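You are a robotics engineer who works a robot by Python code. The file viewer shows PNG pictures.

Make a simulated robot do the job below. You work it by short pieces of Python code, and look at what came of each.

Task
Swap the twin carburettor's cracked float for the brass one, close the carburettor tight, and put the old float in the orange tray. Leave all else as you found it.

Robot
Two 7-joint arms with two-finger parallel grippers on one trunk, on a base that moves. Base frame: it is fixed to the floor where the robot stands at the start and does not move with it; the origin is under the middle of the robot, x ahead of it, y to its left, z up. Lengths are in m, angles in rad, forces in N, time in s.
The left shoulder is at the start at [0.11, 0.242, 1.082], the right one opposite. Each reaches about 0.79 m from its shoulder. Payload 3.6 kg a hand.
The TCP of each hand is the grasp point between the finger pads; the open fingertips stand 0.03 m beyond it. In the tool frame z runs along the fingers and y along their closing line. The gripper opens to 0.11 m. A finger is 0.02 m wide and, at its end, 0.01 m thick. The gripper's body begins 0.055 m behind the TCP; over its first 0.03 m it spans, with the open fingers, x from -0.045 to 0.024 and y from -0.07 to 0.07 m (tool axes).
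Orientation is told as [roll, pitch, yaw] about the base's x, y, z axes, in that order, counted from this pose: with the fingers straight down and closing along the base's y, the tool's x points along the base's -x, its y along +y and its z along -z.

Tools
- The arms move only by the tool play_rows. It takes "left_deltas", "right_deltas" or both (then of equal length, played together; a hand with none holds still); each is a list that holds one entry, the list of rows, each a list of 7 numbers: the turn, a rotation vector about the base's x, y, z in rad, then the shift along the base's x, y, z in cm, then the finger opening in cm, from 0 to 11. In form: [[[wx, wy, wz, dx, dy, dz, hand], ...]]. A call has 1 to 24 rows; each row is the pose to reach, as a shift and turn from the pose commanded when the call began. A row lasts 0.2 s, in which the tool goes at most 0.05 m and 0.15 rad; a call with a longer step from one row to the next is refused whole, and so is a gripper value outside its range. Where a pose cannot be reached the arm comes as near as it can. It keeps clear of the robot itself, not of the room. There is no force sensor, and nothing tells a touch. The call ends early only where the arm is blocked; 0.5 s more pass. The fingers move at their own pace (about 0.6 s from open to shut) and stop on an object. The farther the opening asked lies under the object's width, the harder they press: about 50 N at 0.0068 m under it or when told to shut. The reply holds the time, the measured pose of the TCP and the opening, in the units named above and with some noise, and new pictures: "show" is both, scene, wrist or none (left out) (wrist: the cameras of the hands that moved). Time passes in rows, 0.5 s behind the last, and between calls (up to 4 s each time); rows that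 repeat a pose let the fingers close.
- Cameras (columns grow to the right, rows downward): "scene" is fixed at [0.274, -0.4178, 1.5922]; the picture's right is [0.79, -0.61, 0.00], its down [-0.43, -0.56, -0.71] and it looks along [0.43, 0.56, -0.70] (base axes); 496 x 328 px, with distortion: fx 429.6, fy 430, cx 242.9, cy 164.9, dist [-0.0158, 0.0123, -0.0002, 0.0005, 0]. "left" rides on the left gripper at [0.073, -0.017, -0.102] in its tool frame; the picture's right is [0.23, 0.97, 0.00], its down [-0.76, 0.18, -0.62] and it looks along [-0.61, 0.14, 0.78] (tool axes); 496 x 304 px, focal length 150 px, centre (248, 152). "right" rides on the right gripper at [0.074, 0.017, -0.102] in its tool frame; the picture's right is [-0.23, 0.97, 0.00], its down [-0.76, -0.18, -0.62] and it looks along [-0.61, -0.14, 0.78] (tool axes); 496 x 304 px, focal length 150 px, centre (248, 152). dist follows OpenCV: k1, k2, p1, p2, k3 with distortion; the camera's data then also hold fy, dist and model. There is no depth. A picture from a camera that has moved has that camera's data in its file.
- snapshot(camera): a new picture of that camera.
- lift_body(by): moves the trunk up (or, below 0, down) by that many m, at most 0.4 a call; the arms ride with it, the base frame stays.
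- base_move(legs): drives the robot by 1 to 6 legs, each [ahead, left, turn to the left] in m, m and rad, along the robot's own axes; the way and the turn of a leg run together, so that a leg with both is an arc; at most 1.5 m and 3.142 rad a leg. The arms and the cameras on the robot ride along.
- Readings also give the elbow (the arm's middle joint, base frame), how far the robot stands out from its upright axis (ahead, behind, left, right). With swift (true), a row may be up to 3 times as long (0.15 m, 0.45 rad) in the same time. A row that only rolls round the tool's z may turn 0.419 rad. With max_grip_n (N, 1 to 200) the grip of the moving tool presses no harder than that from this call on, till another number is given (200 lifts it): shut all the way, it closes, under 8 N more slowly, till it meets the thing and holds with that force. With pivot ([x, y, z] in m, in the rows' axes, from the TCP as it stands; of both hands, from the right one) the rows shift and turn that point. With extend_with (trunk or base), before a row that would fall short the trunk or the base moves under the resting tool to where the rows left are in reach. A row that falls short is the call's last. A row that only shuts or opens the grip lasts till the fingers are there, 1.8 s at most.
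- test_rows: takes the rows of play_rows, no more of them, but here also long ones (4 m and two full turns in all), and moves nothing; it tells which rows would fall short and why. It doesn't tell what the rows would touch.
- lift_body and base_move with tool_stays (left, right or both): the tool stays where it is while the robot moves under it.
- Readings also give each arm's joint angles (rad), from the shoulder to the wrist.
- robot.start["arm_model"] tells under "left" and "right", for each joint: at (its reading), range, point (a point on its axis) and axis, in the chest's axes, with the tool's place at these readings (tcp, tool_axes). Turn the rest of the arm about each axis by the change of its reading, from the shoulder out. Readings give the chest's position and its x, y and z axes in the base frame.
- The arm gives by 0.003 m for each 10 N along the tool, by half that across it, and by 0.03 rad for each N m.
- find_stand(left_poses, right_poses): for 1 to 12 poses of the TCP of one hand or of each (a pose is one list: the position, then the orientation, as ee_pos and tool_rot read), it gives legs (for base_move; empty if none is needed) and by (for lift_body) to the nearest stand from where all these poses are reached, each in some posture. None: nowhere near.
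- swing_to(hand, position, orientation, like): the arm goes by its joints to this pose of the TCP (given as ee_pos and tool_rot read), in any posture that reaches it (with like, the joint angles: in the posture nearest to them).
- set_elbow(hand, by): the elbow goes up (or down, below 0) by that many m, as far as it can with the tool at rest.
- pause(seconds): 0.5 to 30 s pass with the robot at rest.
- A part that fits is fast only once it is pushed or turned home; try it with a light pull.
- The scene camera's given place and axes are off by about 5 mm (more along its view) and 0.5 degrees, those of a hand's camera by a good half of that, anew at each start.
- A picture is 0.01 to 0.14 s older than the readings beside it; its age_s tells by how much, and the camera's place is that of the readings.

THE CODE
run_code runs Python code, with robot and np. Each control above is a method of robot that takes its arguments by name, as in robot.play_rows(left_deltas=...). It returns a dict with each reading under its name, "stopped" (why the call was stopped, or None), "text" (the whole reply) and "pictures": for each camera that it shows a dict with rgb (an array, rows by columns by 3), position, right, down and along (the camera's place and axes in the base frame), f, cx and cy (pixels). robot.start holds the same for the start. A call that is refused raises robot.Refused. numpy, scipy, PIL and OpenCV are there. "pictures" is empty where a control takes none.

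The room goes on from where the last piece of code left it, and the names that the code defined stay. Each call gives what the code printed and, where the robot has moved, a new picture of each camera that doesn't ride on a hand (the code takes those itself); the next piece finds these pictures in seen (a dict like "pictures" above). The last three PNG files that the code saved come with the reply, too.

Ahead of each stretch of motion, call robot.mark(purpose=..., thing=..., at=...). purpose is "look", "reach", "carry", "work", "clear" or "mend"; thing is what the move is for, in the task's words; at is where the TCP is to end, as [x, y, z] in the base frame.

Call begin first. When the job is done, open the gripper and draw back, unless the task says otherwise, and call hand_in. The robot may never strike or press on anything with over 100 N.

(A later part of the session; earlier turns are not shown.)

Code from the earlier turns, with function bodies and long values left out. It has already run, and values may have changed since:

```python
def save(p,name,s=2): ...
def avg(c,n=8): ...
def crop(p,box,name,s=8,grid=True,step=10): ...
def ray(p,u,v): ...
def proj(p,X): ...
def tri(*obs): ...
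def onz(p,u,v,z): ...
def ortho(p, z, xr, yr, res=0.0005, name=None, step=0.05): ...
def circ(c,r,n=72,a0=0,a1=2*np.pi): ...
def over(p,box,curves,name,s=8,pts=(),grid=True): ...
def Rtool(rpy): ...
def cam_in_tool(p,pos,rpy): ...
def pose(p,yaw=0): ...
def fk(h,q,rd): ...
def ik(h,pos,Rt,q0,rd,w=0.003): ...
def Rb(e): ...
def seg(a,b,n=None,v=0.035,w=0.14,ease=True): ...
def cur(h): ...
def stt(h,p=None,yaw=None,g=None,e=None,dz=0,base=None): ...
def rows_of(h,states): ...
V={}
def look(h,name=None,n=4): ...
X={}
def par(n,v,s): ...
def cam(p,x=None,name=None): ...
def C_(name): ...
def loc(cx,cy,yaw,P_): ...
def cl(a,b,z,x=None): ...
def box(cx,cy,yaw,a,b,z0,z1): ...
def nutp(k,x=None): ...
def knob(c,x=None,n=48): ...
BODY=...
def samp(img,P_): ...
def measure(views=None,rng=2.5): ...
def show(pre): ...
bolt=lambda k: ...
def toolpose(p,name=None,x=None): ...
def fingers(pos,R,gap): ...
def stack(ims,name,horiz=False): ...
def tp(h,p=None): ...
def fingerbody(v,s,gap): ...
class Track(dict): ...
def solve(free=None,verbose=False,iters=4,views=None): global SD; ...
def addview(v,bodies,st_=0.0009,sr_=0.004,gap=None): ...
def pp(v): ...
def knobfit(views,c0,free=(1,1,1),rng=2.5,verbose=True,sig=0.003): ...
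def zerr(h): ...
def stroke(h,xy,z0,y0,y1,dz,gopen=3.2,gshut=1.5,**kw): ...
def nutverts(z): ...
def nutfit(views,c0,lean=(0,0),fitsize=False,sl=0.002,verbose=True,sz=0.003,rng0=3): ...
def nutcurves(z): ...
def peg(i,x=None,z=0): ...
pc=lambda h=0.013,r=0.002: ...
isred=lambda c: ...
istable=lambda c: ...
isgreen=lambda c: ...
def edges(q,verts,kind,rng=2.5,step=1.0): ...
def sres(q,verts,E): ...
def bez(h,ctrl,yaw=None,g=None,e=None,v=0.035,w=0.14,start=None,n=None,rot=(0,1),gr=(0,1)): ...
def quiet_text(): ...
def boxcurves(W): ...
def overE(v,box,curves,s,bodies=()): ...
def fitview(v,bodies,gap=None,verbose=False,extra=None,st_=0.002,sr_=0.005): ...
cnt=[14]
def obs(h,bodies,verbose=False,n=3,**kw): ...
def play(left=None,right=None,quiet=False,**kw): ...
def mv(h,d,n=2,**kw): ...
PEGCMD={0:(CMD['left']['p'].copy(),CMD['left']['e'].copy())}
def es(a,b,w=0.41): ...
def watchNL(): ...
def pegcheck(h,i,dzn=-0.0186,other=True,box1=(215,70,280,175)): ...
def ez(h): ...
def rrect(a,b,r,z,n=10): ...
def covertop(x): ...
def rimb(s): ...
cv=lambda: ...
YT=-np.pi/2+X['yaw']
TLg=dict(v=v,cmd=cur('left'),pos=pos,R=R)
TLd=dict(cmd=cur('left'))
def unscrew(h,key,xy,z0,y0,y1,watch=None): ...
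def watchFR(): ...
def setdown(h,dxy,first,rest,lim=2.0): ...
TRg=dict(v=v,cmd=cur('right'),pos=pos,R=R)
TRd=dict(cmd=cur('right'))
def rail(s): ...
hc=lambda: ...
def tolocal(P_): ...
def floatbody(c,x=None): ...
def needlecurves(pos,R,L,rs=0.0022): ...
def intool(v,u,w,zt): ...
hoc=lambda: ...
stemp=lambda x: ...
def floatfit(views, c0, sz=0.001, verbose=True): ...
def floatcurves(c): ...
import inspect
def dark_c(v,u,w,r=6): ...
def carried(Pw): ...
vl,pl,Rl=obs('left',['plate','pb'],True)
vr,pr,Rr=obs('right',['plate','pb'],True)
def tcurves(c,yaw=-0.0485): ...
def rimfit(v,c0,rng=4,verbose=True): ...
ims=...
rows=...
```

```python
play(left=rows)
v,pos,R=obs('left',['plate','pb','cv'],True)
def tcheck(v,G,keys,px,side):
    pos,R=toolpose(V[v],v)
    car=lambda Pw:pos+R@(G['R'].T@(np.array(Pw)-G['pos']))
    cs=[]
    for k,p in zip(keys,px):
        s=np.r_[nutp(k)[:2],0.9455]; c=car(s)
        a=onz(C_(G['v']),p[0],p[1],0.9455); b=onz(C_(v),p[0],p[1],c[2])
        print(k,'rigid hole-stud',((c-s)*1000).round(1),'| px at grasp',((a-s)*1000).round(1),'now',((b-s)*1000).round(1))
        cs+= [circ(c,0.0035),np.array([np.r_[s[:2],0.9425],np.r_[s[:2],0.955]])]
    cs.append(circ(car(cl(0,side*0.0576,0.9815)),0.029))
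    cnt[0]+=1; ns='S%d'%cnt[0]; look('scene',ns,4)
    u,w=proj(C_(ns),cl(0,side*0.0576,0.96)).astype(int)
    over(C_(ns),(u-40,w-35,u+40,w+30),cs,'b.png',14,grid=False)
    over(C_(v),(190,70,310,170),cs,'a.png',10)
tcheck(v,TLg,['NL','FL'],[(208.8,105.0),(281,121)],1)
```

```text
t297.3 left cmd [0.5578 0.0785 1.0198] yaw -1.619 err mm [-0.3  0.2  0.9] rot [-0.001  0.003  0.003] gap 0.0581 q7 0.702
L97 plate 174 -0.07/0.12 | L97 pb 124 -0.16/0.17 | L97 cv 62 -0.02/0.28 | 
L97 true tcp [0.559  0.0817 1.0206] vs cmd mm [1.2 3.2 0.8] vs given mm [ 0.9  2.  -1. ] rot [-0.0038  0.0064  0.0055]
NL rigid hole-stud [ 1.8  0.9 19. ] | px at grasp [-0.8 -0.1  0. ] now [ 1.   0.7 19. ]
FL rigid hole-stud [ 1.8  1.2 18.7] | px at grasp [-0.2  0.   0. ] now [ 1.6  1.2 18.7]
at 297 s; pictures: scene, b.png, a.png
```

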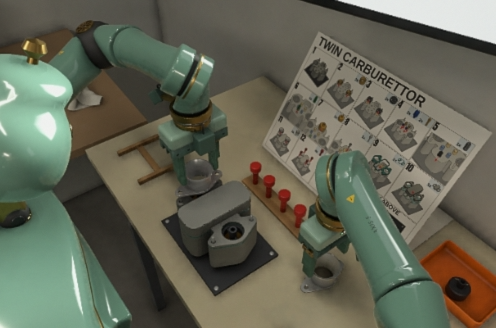

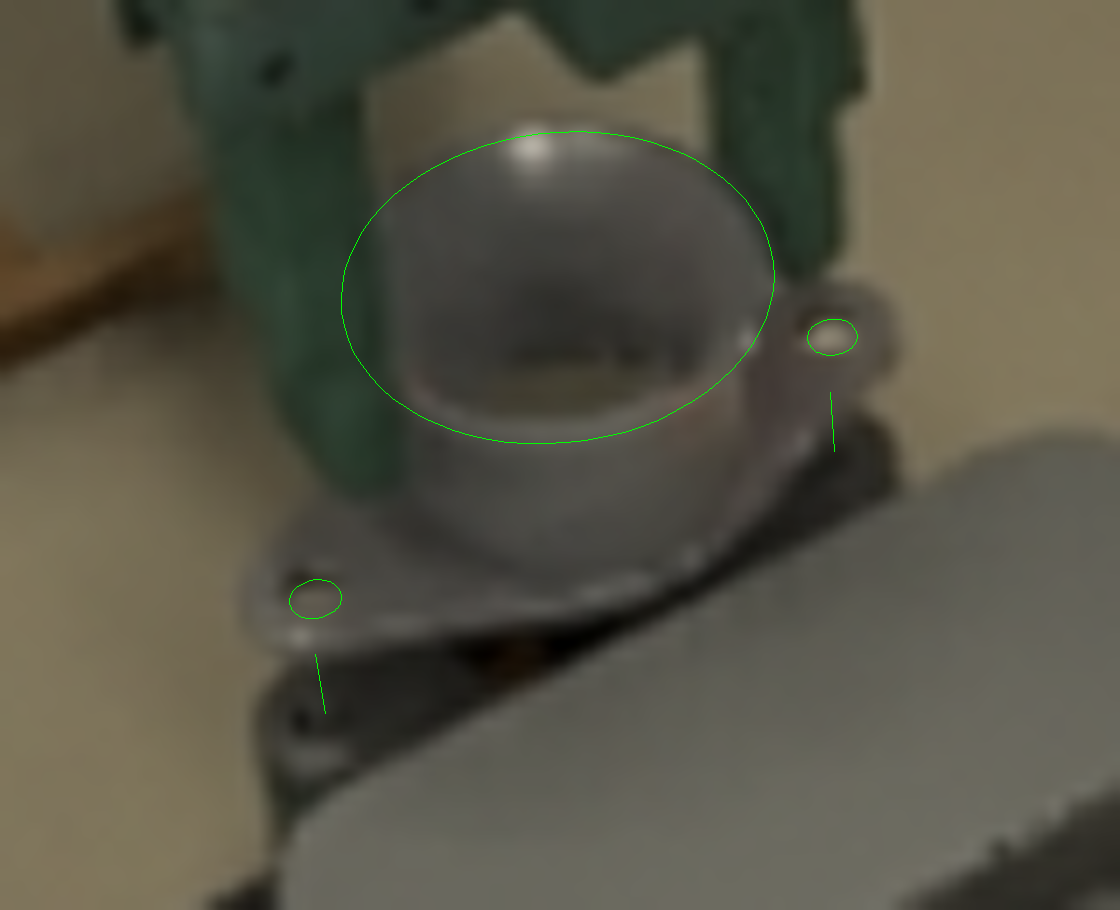

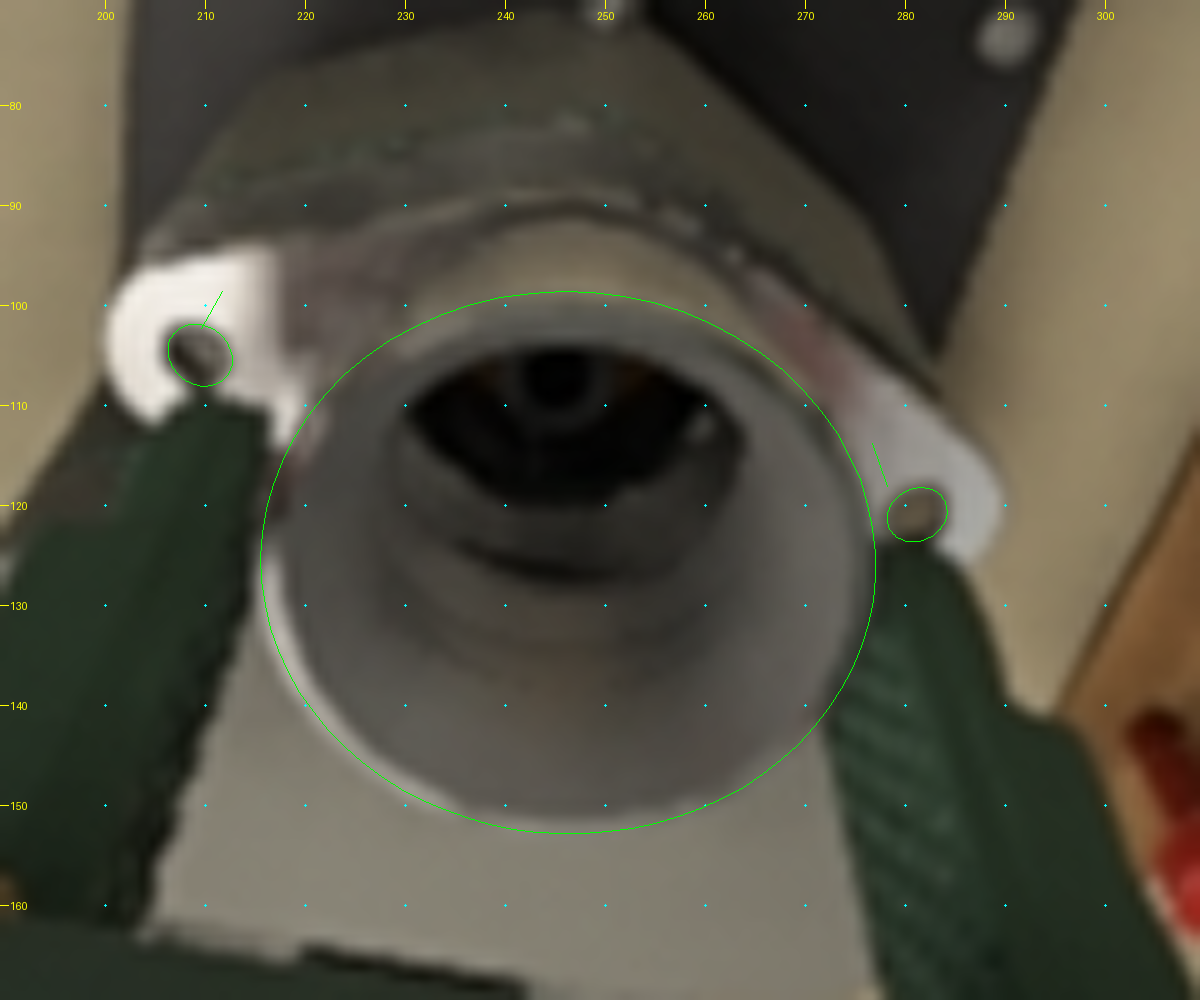

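```python
ok=setdown('left',(-0.0015,-0.001),0.0135,0.006)
v,pos,R=obs('left',['plate','pb','cv'],True)
tcheck(v,TLg,['NL','FL'],[(208.8,105.0),(281,121)],1)
```

```text
t298.4 left cmd [0.5563 0.0775 1.0063] yaw -1.619 err mm [-0.5  0.3  0.6] rot [-0.001  0.002  0.001] gap 0.0581 q7 0.728
ez 1.3 0.5
t299.2 left cmd [0.5563 0.0775 1.0003] yaw -1.619 err mm [-0.7 -0.2  0.7] rot [-0.001  0.001  0.002] gap 0.0581 q7 0.728
ez 1.9
L99 plate 172 -0.05/0.13 | L99 pb 130 -0.19/0.19 | L99 cv 38 0.01/0.41 | 
L99 true tcp [0.5564 0.0796 1.002 ] vs cmd mm [0.1 2.1 1.7] vs given mm [ 1.2  2.5 -1.4] rot [0.0015 0.0042 0.0049]
NL rigid hole-stud [-0.7 -0.9  0.4] | px at grasp [-0.8 -0.1  0. ] now [-1.5 -1.   0.4]
FL rigid hole-stud [-0.7 -0.6  0.3] | px at grasp [-0.2  0.   0. ] now [-0.9 -0.6  0.3]
at 299 s; pictures: scene, b.png, a.png
```

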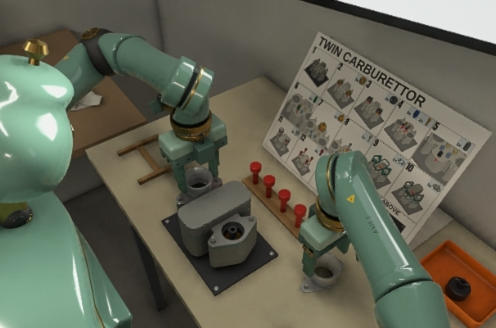

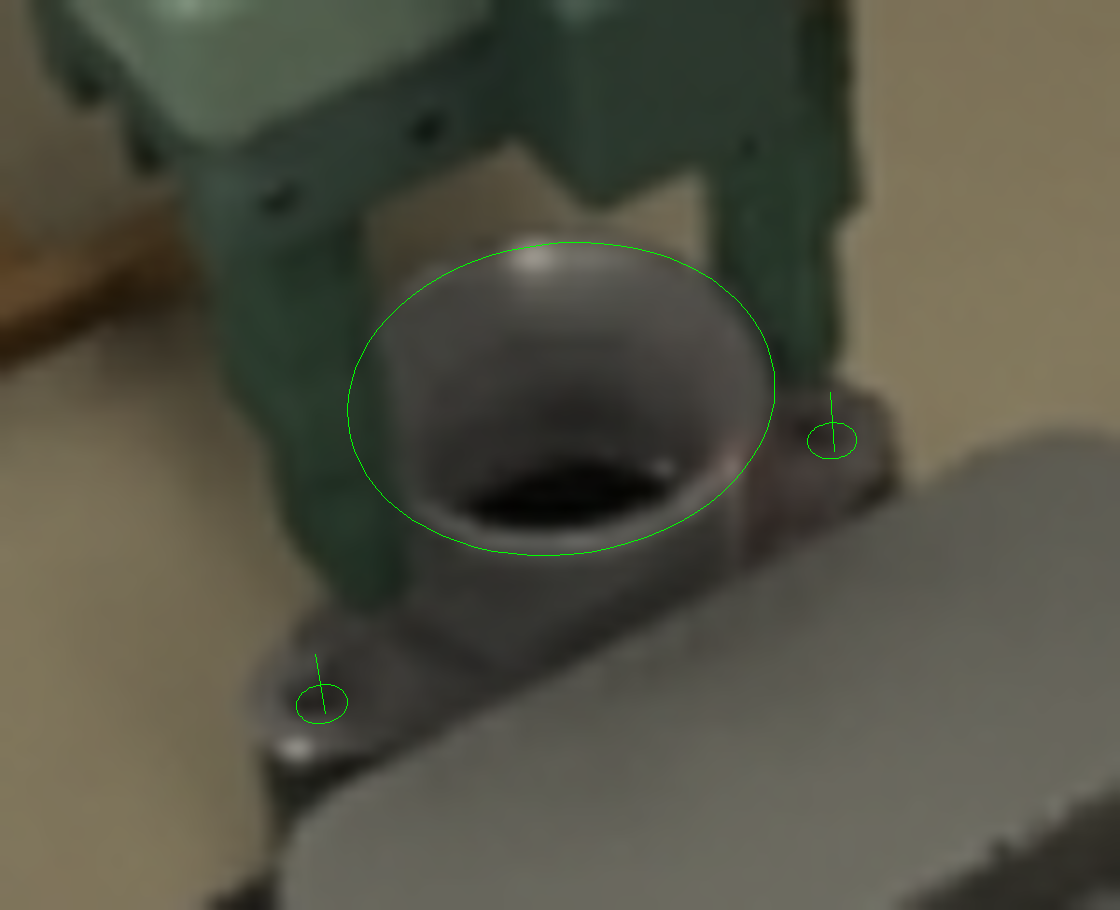

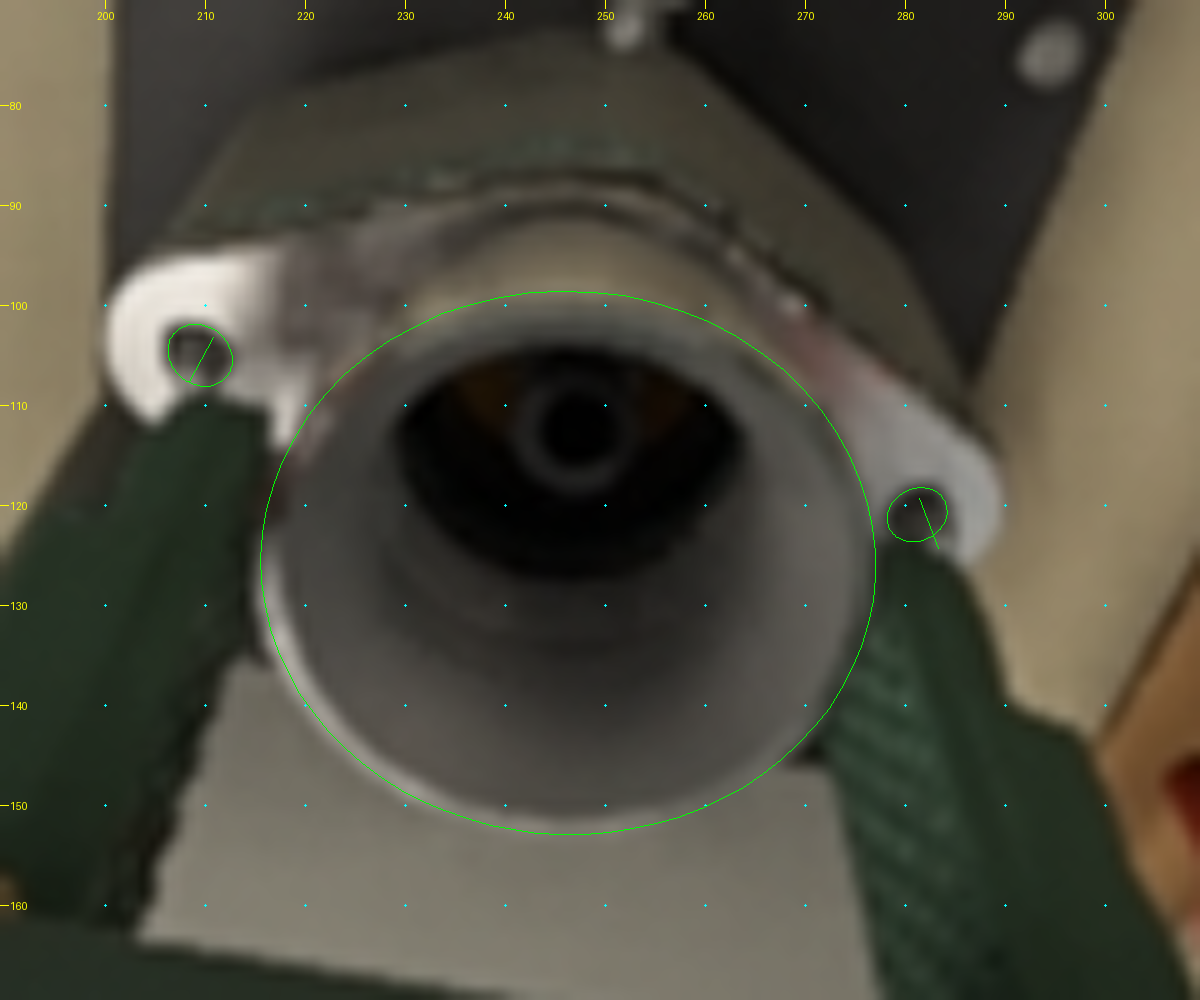

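```python
robot.mark(purpose='clear',thing='left trumpet',at=[0.5563,0.0775,1.03])
play(left=[stt('left',g=7.2,dz=0.0005)],max_grip_n=200)
p0=PEGCMD[0][0]; print(PEGCMD)
robot.mark(purpose='reach',thing='red nut on peg 0',at=list(map(float,p0)))
rows=bez('left',[[0.5563,0.0775,1.07],[0.60,0.08,1.06],[p0[0],p0[1],1.06],[p0[0],p0[1],1.0],[p0[0],p0[1],0.955]],yaw=-1.5,g=3.6,v=0.04,gr=(0.3,0.8))
for r in rows: print(r[0].round(3),round(r[1][2],2),round(r[2],1))
play(left=rows)
robot.mark(purpose='reach',thing='right trumpet',at=[0.66,-0.17,0.9087])
play(right=seg(cur('right'),stt('right',[0.66,-0.17,0.9087],g=6.9),n=3))
play(right=[stt('right',g=4.5)],max_grip_n=25)
v,pos,R=obs('right',['plate','pb'])
stack([crop(V[w],(190,70,310,190),None,7) for w in('R60',v)],'a.png',True)
rows=bez('right',[[0.66,-0.17,1.0],[0.645,-0.15,1.075],[0.558,-0.044,1.06],[0.5516,-0.034,1.05],[0.5516,-0.034,1.0208]],v=0.035)
for r in rows: print(r[0].round(3))
```

```text
t299.7 left cmd [0.5563 0.0775 1.0008] yaw -1.619 err mm [-1.   0.4  0.1] rot [-0.001  0.003  0.002] gap 0.0719 q7 0.726
{0: (array([0.70994051, 0.08692378, 0.92983297]), array([ 0. ,  0. , -1.5])), 1: (array([0.70724765, 0.03957638, 0.92963297]), array([ 0. ,  0. , -1.5])), 2: (array([ 0.70375479, -0.00927102,  0.93073297]), array([ 0. ,  0. , -4.7])), 3: (array([ 0.70236192, -0.05771842,  0.93063297]), array([ 0. ,  0. , -4.7]))}
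[0.558 0.078 1.02 ] -1.61 7.2
[0.569 0.078 1.041] -1.6 7.2
[0.595 0.08  1.052] -1.58 7.2
[0.629 0.082 1.051] -1.57 6.3
[0.662 0.084 1.041] -1.55 5.2
[0.69  0.086 1.022] -1.53 4.3
[0.705 0.087 0.998] -1.52 3.6
[0.709 0.087 0.975] -1.51 3.6
[0.71  0.087 0.955] -1.5 3.6
t302.0 left cmd [0.7099 0.0869 0.955 ] yaw -1.500 err mm [-0.9 -1.   1.7] rot [0.001 0.004 0.001] gap 0.0358 q7 0.393
t303.2 right cmd [ 0.66   -0.17    0.9087] yaw -4.761 err mm [-2.3  1.1  0.5] rot [-0.    -0.002 -0.   ] gap 0.0692 q7 2.154
t304.5 right cmd [ 0.66   -0.17    0.9087] yaw -4.761 err mm [-1.8  0.7  0.6] rot [-0.  0. -0.] gap 0.0579 q7 2.149
R101 true tcp [ 0.6594 -0.1717  0.9092] vs cmd mm [-0.6 -1.7  0.5] vs given mm [ 1.6 -1.3 -0.9] rot [ 0.0011  0.0014 -0.0036]
[ 0.66  -0.17   0.927]
[ 0.658 -0.168  0.948]
[ 0.655 -0.164  0.972]
[ 0.648 -0.155  0.998]
[ 0.635 -0.139  1.022]
[ 0.618 -0.117  1.04 ]
[ 0.598 -0.093  1.049]
[ 0.581 -0.071  1.052]
[ 0.565 -0.052  1.048]
[ 0.555 -0.038  1.038]
[ 0.552 -0.034  1.021]
at 305 s; pictures: scene, a.png
```

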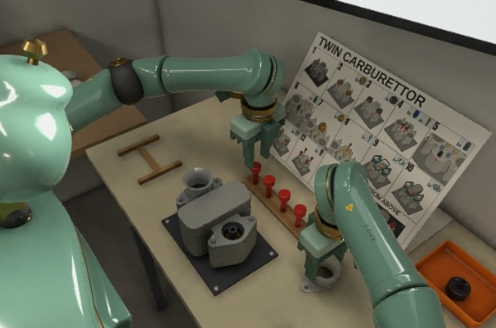

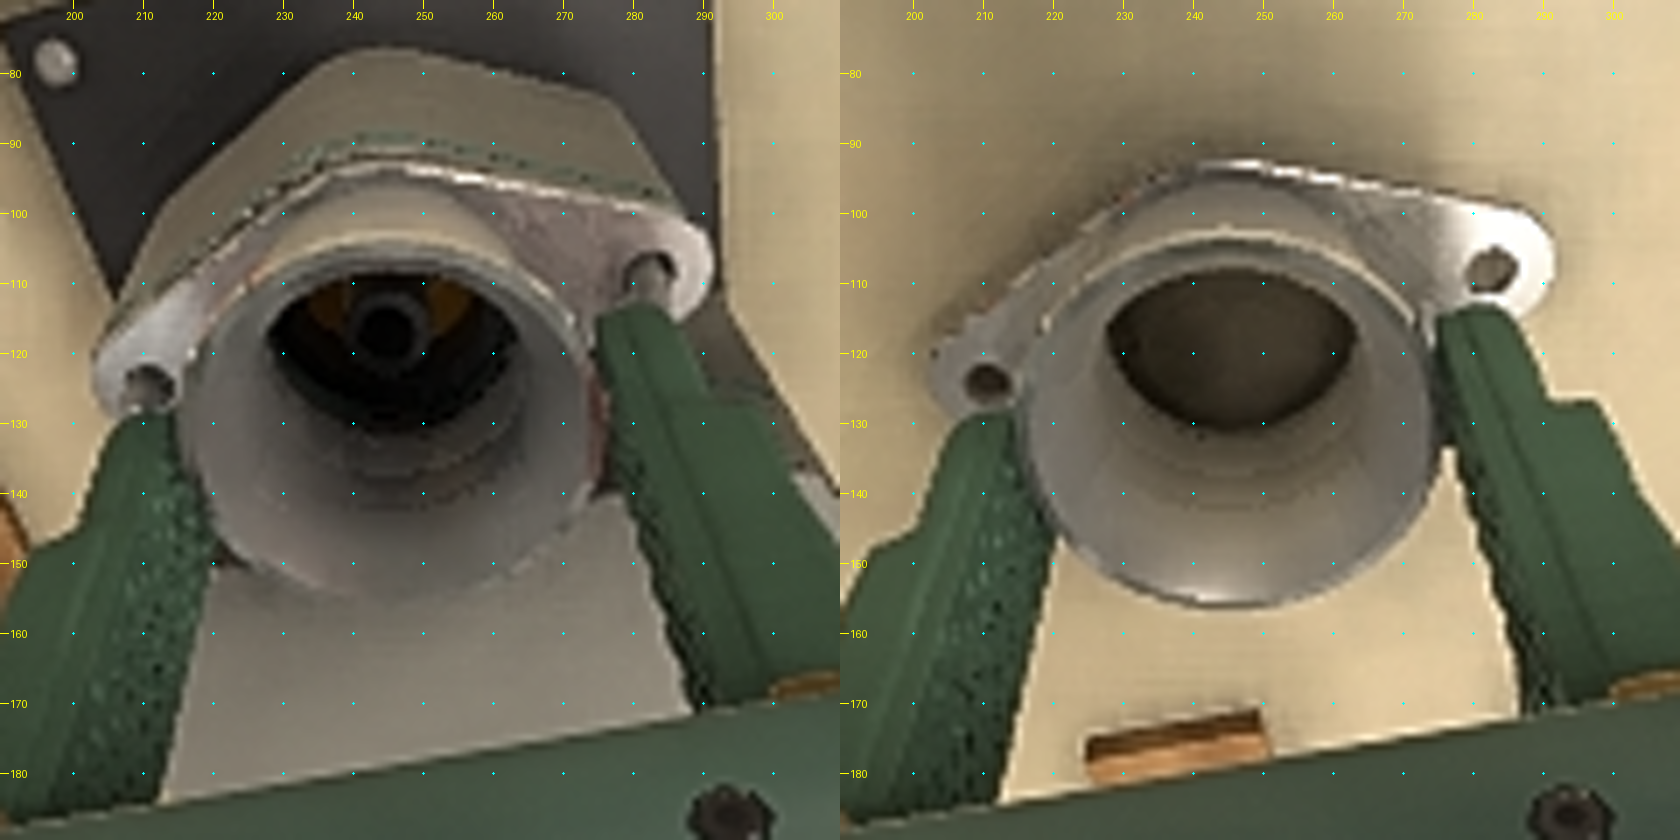

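```python
robot.mark(purpose='carry',thing='right trumpet: back on its studs',at=[0.5516,-0.034,1.0018])
play(right=rows)
v,pos,R=obs('right',['plate','pb','cv'],True)
tcheck(v,TRg,['FR','NR'],[(210.7,124.0),(282.5,108.0)],-1)
```

```text
t307.2 right cmd [ 0.5516 -0.034   1.0208] yaw -4.761 err mm [-3.2 -0.7 -0.5] rot [-0.002  0.003 -0.   ] gap 0.0579 q7 2.543
R102 plate 179 0.00/0.10 | R102 pb 128 -0.14/0.15 | R102 cv 119 0.00/0.17 | 
R102 true tcp [ 0.5495 -0.0343  1.0206] vs cmd mm [-2.1 -0.3 -0.2] vs given mm [ 0.6 -0.3 -0.6] rot [-0.0021  0.0012 -0.0027]
FR rigid hole-stud [-0.7 -0.1 19.1] | px at grasp [-1.4 -0.6  0. ] now [-2.1 -0.7 19.1]
NR rigid hole-stud [-0.7  0.2 19.1] | px at grasp [-1.3 -0.6  0. ] now [-2.  -0.5 19.1]
at 307 s; pictures: scene, b.png, a.png
```

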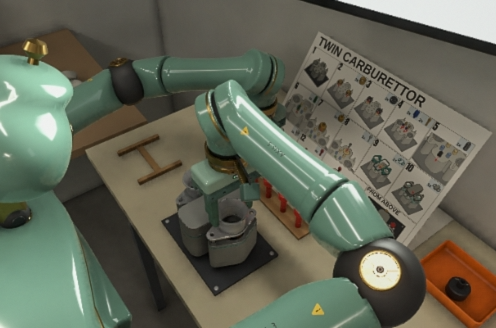

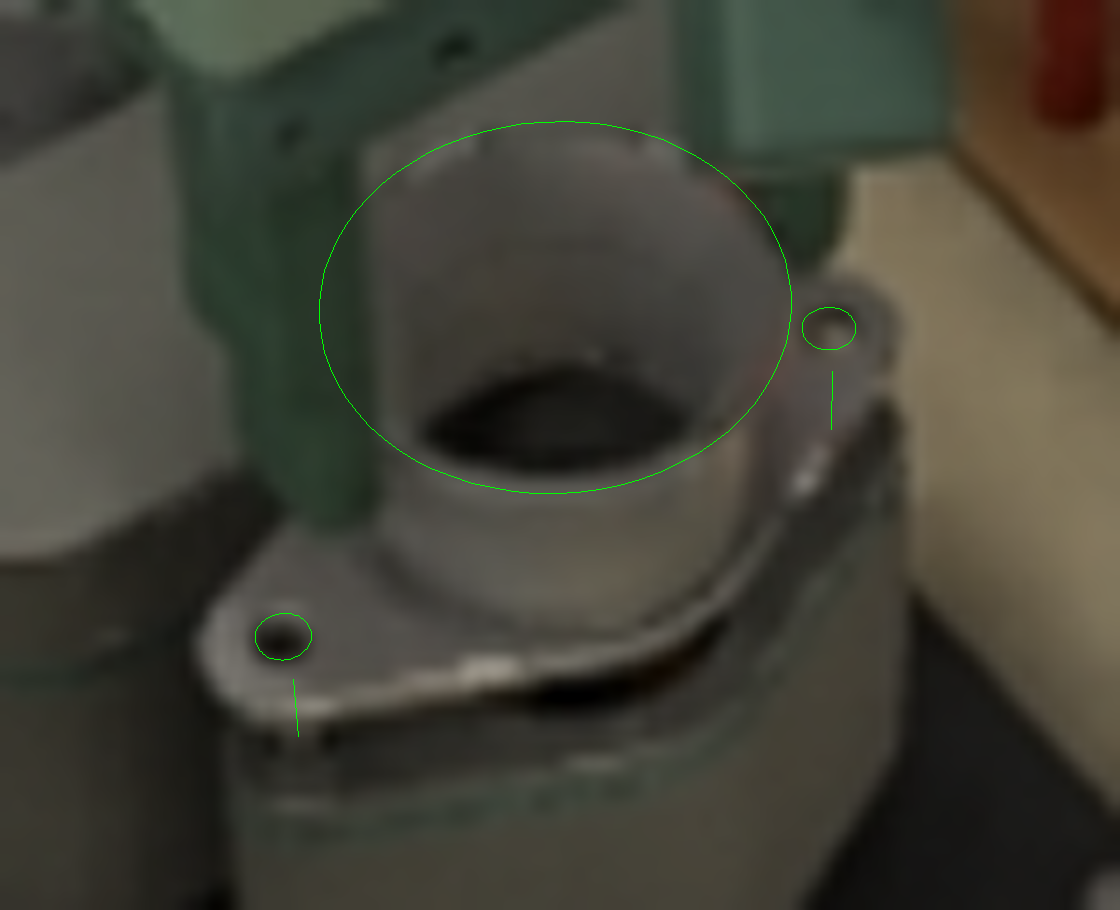

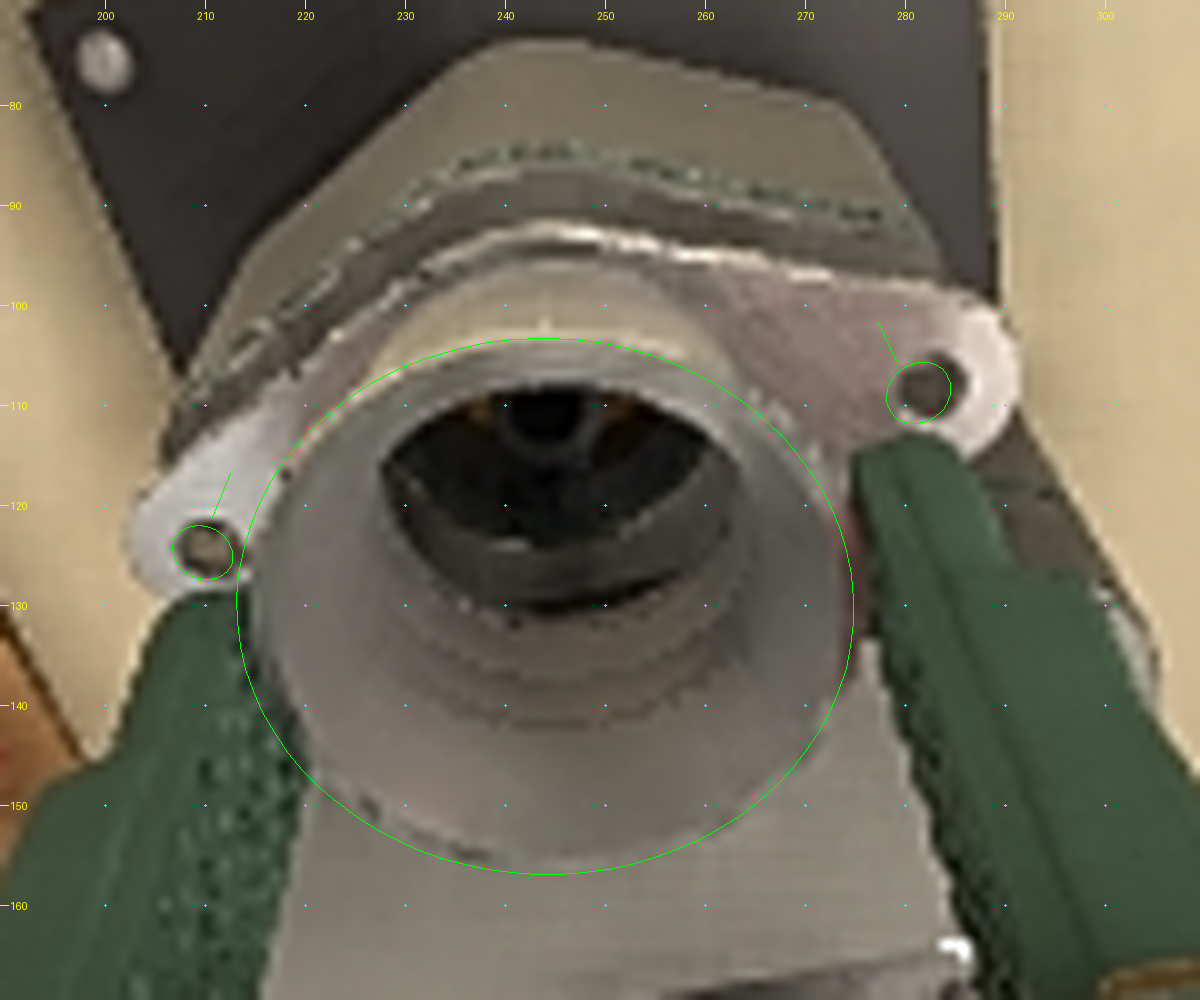

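```python
ok=setdown('right',(0.0012,0.0003),0.0135,0.0062)
v,pos,R=obs('right',['plate','pb','cv'],True)
tcheck(v,TRg,['FR','NR'],[(210.7,124.0),(282.5,108.0)],-1)
```

```text
t308.3 right cmd [ 0.5528 -0.0337  1.0073] yaw -4.761 err mm [-0.2 -0.9  0.8] rot [-0.002  0.003 -0.   ] gap 0.0579 q7 2.555
ez -0.1 1.2
t309.3 right cmd [ 0.5528 -0.0337  1.0011] yaw -4.761 err mm [-3.1 -0.2  0.4] rot [-0.002  0.003  0.002] gap 0.0579 q7 2.564
ez 1.8
R104 plate 193 -0.00/0.09 | R104 pb 131 -0.13/0.14 | R104 cv 68 -0.02/0.35 | 
R104 true tcp [ 0.5516 -0.0338  1.0012] vs cmd mm [-1.2 -0.1  0.1] vs given mm [ 1.8  0.  -3.1] rot [-0.002  -0.0003 -0.0008]
FR rigid hole-stud [ 1.5  0.5 -0.2] | px at grasp [-1.4 -0.6  0. ] now [-0.  -0.1 -0.2]
NR rigid hole-stud [ 1.5  0.6 -0.3] | px at grasp [-1.3 -0.6  0. ] now [ 0.1  0.  -0.3]
at 309 s; pictures: scene, b.png, a.png
```

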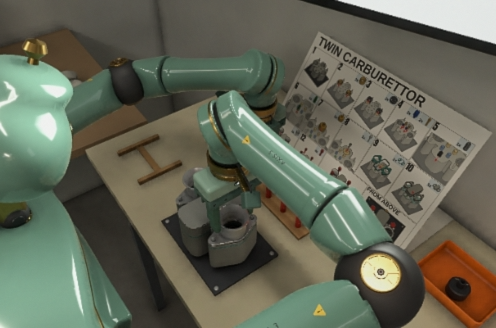

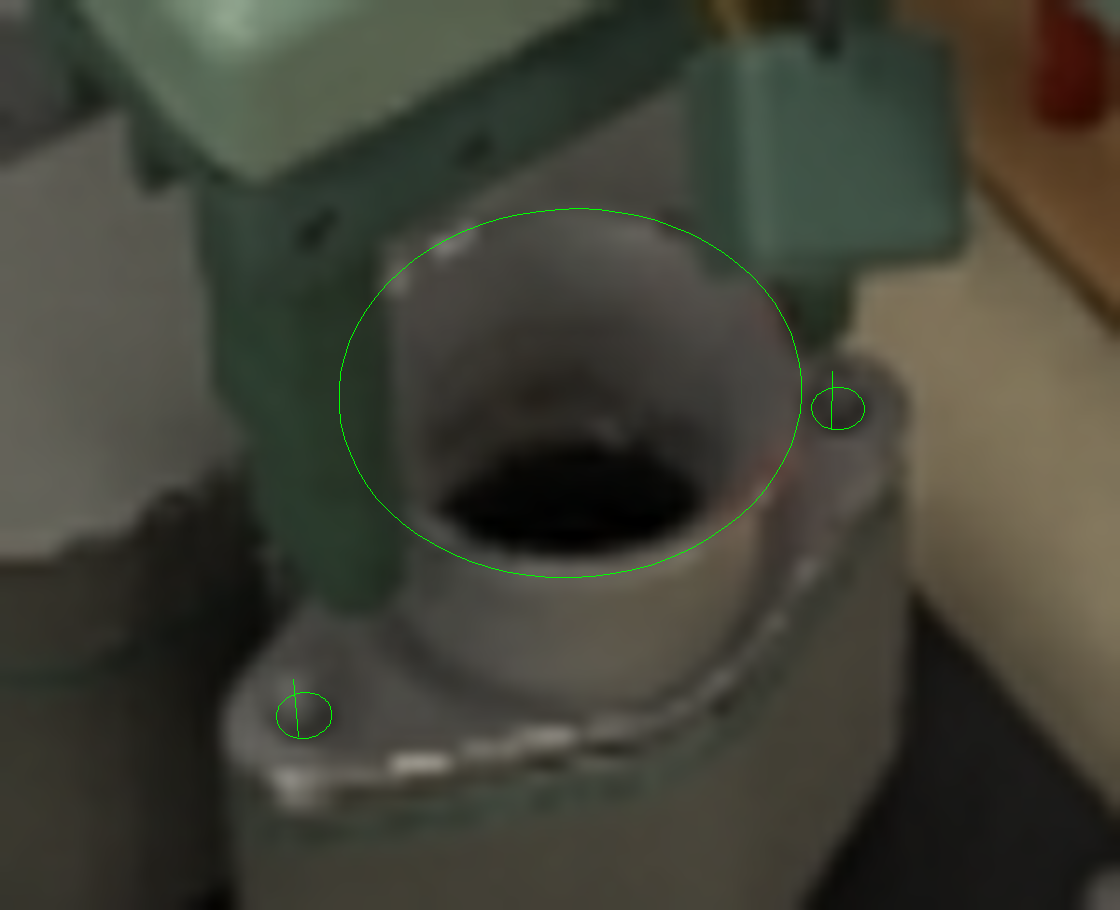

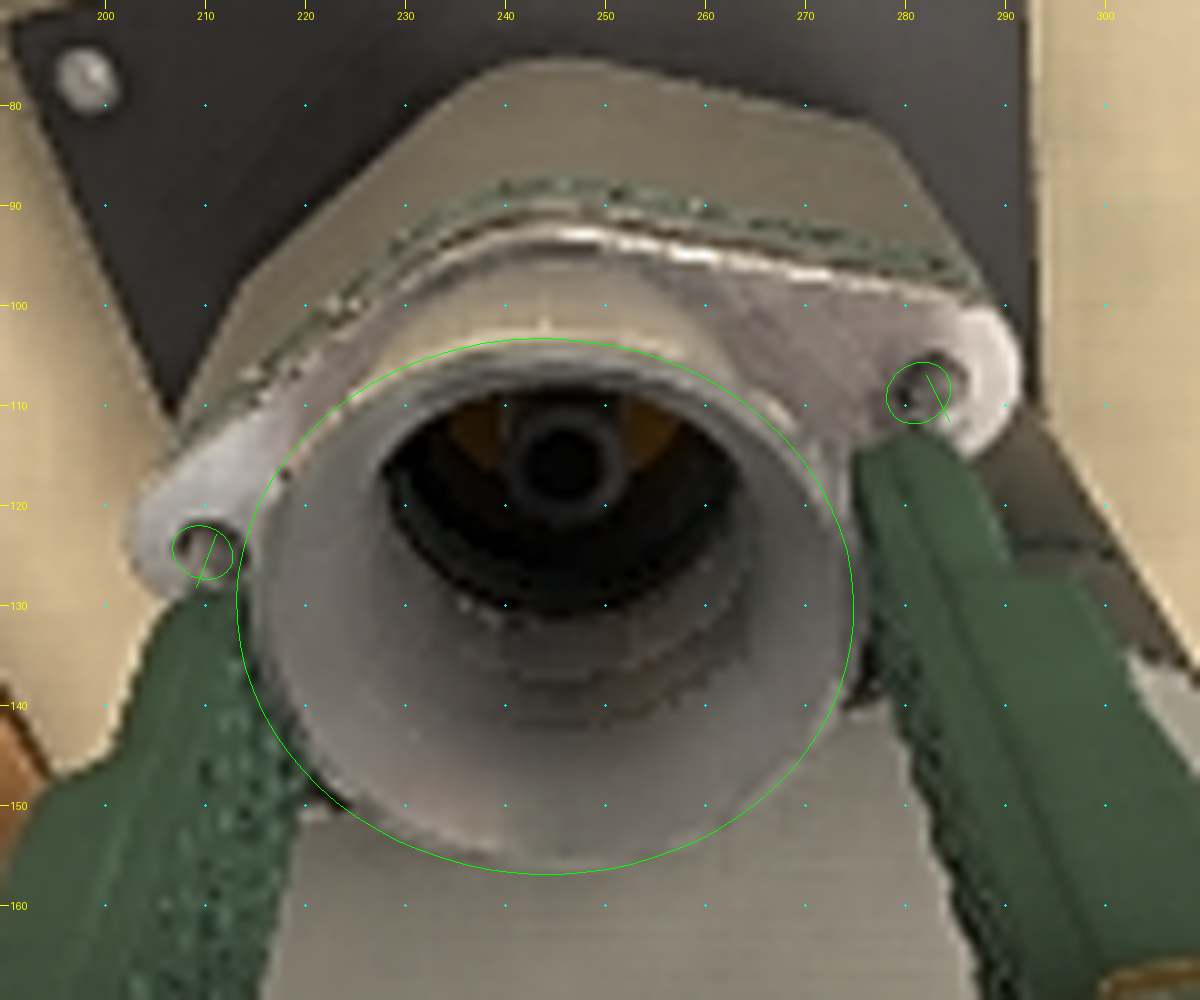

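```python
robot.mark(purpose='clear',thing='right trumpet',at=[0.69,-0.14,1.01])
play(right=[stt('right',g=7.2,dz=0.0005)],max_grip_n=200)
rows=bez('right',[[0.5528,-0.0337,1.07],[0.58,-0.06,1.06],[0.68,-0.135,1.05],[0.69,-0.14,1.01]],yaw=-4.7,g=3.6,v=0.04,gr=(0.35,0.9))
for r in rows: print(r[0].round(3),round(r[1][2],2),round(r[2],1))
play(right=rows)
v,pos,R=obs('left',['plate','pb'],True)
cnt[0]+=1; ns='S%d'%cnt[0]; look('scene',ns,4)
z,bot=nutfit([v,ns],np.r_[peg(0)[:2],0.912],sz=0.002)
print('peg',peg(0).round(4),'knob-tcp',((z[:3]-pos)*1000).round(1))
u,w=proj(C_(ns),cl(0,0,0.96)).astype(int)
stack([overE(v,(215,70,280,175),nutcurves(z),9,['pb']),over(C_(ns),(u-50,w-50,u+60,w+55),cv()+nutcurves(z),None,9,grid=False)],'a.png',True)
```

```text
t309.9 right cmd [ 0.5528 -0.0337  1.0016] yaw -4.761 err mm [-1.7 -0.5  0.7] rot [-0.002  0.003  0.002] gap 0.0718 q7 2.564
[ 0.554 -0.035  1.022] -4.76 7.2
[ 0.563 -0.042  1.043] -4.75 7.2
[ 0.585 -0.06   1.053] -4.74 7.2
[ 0.612 -0.082  1.052] -4.73 6.2
[ 0.639 -0.103  1.046] -4.72 5.2
[ 0.662 -0.121  1.037] -4.71 4.3
[ 0.68  -0.133  1.026] -4.71 3.6
[ 0.69 -0.14  1.01] -4.7 3.6
t312.0 right cmd [ 0.69 -0.14  1.01] yaw -4.700 err mm [-0.3 -1.   0. ] rot [-0.006  0.002 -0.001] gap 0.0358 q7 1.909
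L106 plate 286 -0.09/0.20 | L106 pb 120 -0.34/0.41 | 
L106 true tcp [0.7098 0.0895 0.9557] vs cmd mm [-0.1  2.6  0.7] vs given mm [-0.1  3.6 -0.6] rot [-0.0001  0.0063  0.002 ]
nut ['L106', 'S107'] top [0.7069 0.0901 0.9131] bottom [0.7071 0.09   0.8571] lean mm [ 0.2 -0.1] rs,L [0.0061 0.056 ] [85, 28, 29, 34]
peg [0.7077 0.0904 0.8548] knob-tcp [ -2.9   0.6 -42.6]
at 312 s; pictures: scene, a.png
```

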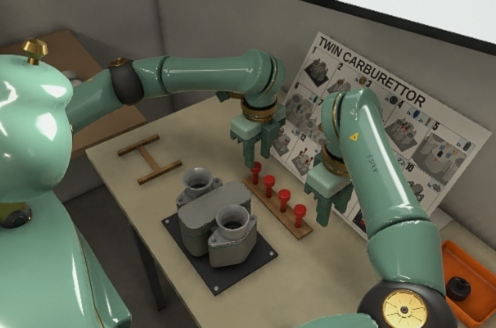

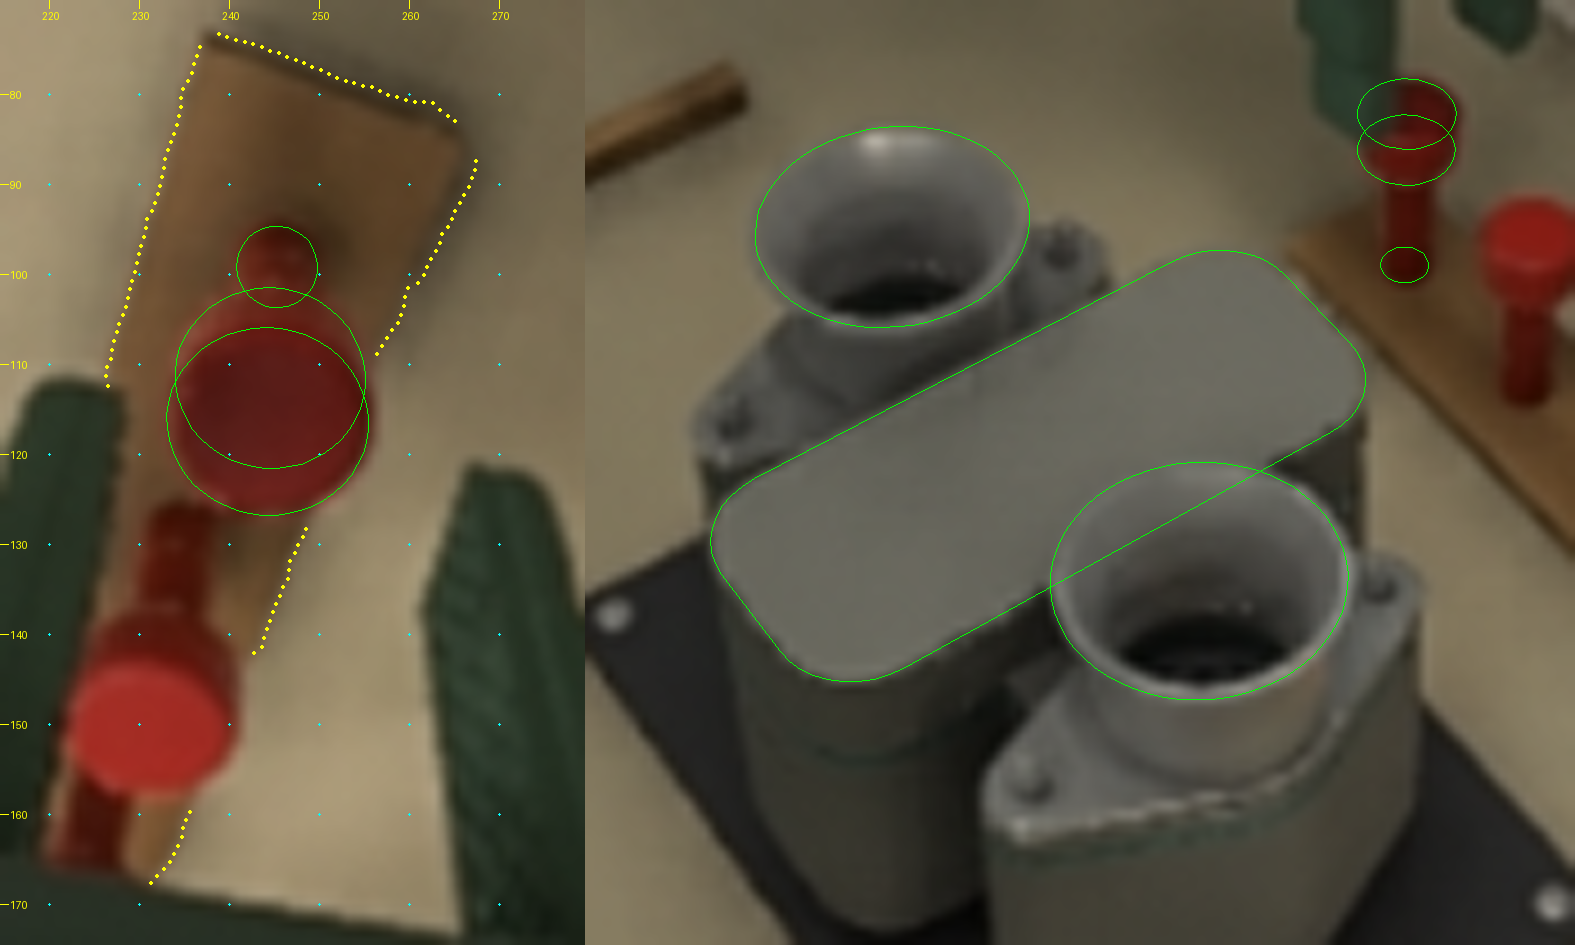

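```python
z,bot=nutfit(['L106'],np.r_[peg(0)[:2],0.9125],sz=0.0007)
print('knob-tcp',((z[:3]-pos)*1000).round(1))
# earlier in-hand views: knob in the tool frame
for k in V:
    p=V[k]
    if p.get('cam') in('left','right') and 'cmd' in p and abs(p['cmd'][2]-1.5)<0.01 and f'{k}.t0' in X:
        ps,Rr=toolpose(p,k)
        try:
            zz,bb=nutfit([k],ps+[0,0,-0.0186],sz=0.0007,verbose=False)
            print(k,p['cmd'][0].round(4),round(p['cmd'][1][2],2),'true-cmd',((ps-p['cmd'][0])*1000).round(1),'top in tool',(Rr.T@(zz[:3]-ps)*1000).round(1),'bot',(Rr.T@(bb-ps)*1000).round(1))
        except Exception as e: print(k,'fail',e)
```

```text
nut ['L106'] top [0.7069 0.0903 0.9134] bottom [0.7068 0.0903 0.8574] lean mm [-0.  -0.1] rs,L [0.0061 0.056 ] [86, 28]
knob-tcp [ -3.    0.8 -42.3]
L7 [0.5992 0.0775 1.0197] 0.55 true-cmd [-1.8  0.1  0.3] top in tool [-1.9  0.1 19.4] bot [-1.8  0.1 75.4]
L8 [0.5992 0.0775 1.0237] 0.55 true-cmd [-1.2  0.4 -4.4] top in tool [-1.9  0.1 19.3] bot [-1.7  0.3 75.3]
L11 [0.5988 0.0776 1.0262] 1.2 true-cmd [-1.5 -0.8  0.8] top in tool [-0.8 -0.  18.3] bot [-0.9 -0.2 74.3]
L12 [0.5988 0.0776 1.0522] 1.2 true-cmd [-1.6 -1.2  1.5] top in tool [-0.9 -0.  18.3] bot [-0.3 -0.2 74.3]
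L13 [0.7082 0.0904 0.9464] -1.5 true-cmd [-0.8  1.2 -0. ] top in tool [-1.7 -0.  18.6] bot [-0.7 -0.8 74.6]
L14 [0.7082 0.0904 0.9464] -1.5 true-cmd [-0.4  4.8 -0.3] top in tool [-1.9  0.1 18.9] bot [-0.9 -0.7 74.9]
L15 [0.7092 0.0865 0.9444] -1.5 true-cmd [-1.1  4.3 -0.3] top in tool [-1.4 -0.2 18.7] bot [-0.9 -0.7 74.7]
L17 [0.7099 0.0869 0.9298] -1.5 true-cmd [-1.9  4.2  0.3] top in tool [-0.8 -0.4 16.8] bot [-0.4 -0.9 72.8]
L26 [0.7069 0.037  0.9459] -1.5 true-cmd [-2.6  2.1 -1.2] top in tool [-2.   0.4 18.7] bot [-2.2 -0.7 74.7]
L28 [0.7088 0.0405 0.9451] -1.5 true-cmd [-1.6  3.2 -0.3] top in tool [-2.2  0.1 18.7] bot [-2.2 -0.6 74.7]
L29 [0.7083 0.0399 0.9366] -1.5 true-cmd [-1.6  2.9  3.3] top in tool [-2.2  0.5 18.7] bot [-2.2 -0.5 74.7]
L30 [0.7066 0.0399 0.9386] -1.5 true-cmd [0.2 2.9 1.5] top in tool [-2.2  0.5 18.7] bot [-2.2 -0.4 74.7]
L31 [0.7069 0.0399 0.9416] -1.5 true-cmd [-1.9  3.4 -1.9] top in tool [-2.2  0.4 18.8] bot [-2.4 -0.5 74.8]
L32 [0.7072 0.0396 0.9296] -1.5 true-cmd [-2.2  2.9 -1. ] top in tool [-1.   0.2 16.4] bot [-2.  -0.8 72.4]
R42 [ 0.5101 -0.0325  1.0275] 0.65 true-cmd [-1.9 -0.3 -0.8] top in tool [ 0.6  0.  16.5] bot [ 0.7 -0.  72.5]
R43 [ 0.7035 -0.0095  0.9433] -4.7 true-cmd [-0.7 -0.3  0.1] top in tool [ 0.1 -0.1 18.1] bot [ 0.1  0.5 74.1]
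R45 [ 0.7038 -0.0093  0.9292] -4.7 true-cmd [-0.8 -0.8  1.8] top in tool [-0.  -0.1 18.2] bot [-0.2  0.5 74.2]
R53 [ 0.5936 -0.0361  1.0275] 0.5 true-cmd [-1.5  0.1 -0.5] top in tool [ 1.5  0.2 16.9] bot [-3.8 -1.3 72.9]
R55 [ 0.7017 -0.0589  0.9438] -4.7 true-cmd [-1.8 -2.4 -0.8] top in tool [ 1.   0.1 16.8] bot [-0.1  0.7 72.8]
R57 [ 0.7024 -0.0577  0.9306] -4.7 true-cmd [-1.4 -2.4  1.4] top in tool [ 1.   0.  17.1] bot [-0.1  0.7 73.1]
at 312 s; pictures: none, as the robot has not moved
```

```python
robot.mark(purpose='reach',thing='red nut on peg 0',at=[0.7075,0.0873,0.9305])
play(left=seg(cur('left'),stt('left',[0.7075,0.0873,0.9305],g=3.2),n=3))
v,pos,R=obs('left',['plate','pb'],True)
z,bot=nutfit([v],np.r_[peg(0)[:2],0.9125],sz=0.0007)
print('knob in tool',(R.T@(z[:3]-pos)*1000).round(1),'base',((z[:3]-pos)*1000).round(1))
overE(v,(215,70,280,175),nutcurves(z),9,['pb']).save('a.png')
```

```text
t312.9 left cmd [0.7075 0.0873 0.9305] yaw -1.500 err mm [-1.3 -0.1  1.8] rot [0.001 0.004 0.001] gap 0.0326 q7 0.375
L108 plate 283 -0.09/0.19 | L108 pb 83 -0.08/0.25 | 
L108 true tcp [0.707  0.0905 0.9292] vs cmd mm [-0.5  3.2 -1.3] vs given mm [ 0.4  3.3 -2. ] rot [0.0003 0.0125 0.0013]
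nut ['L108'] top [0.7082 0.0882 0.9075] bottom [0.707  0.0887 0.8515] lean mm [-1.2  0.5] rs,L [0.0061 0.056 ] [91, 38]
knob in tool [-2.3  1.3 21.7] base [  1.2  -2.2 -21.7]
at 313 s; pictures: scene, a.png
```

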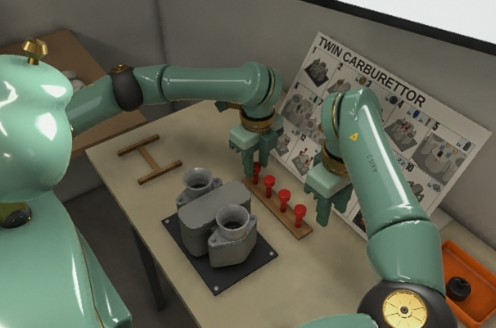

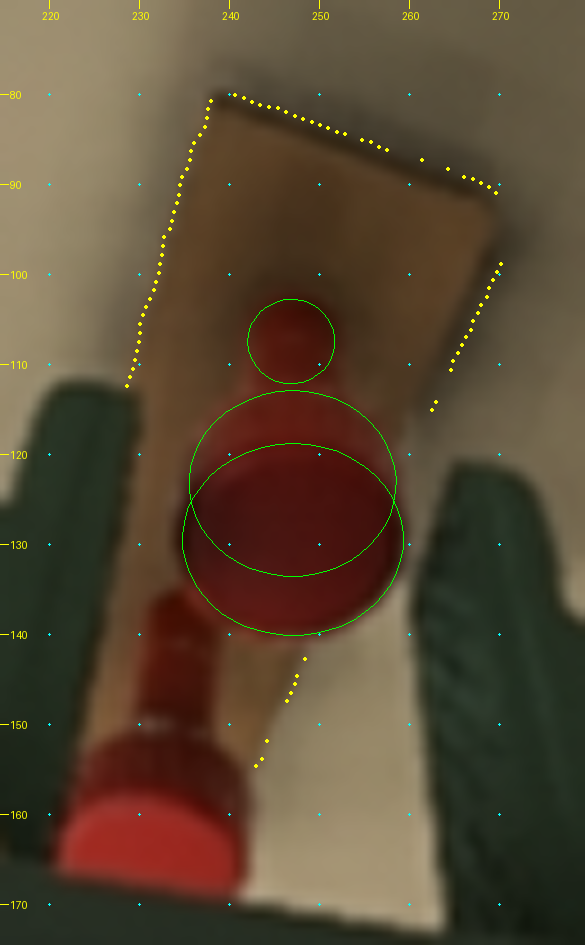

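```python
z0=np.r_[0.7072,0.0902,0.9125,0,0,z[5:]]
z1=np.r_[pos[0],pos[1],0.9125,0,0,z[5:]]
stack([overE(v,(222,95,272,155),nutcurves(zz),14,[]) for zz in(z0,z1)],'a.png',True)
```

```text
at 313 s; pictures: a.png
```

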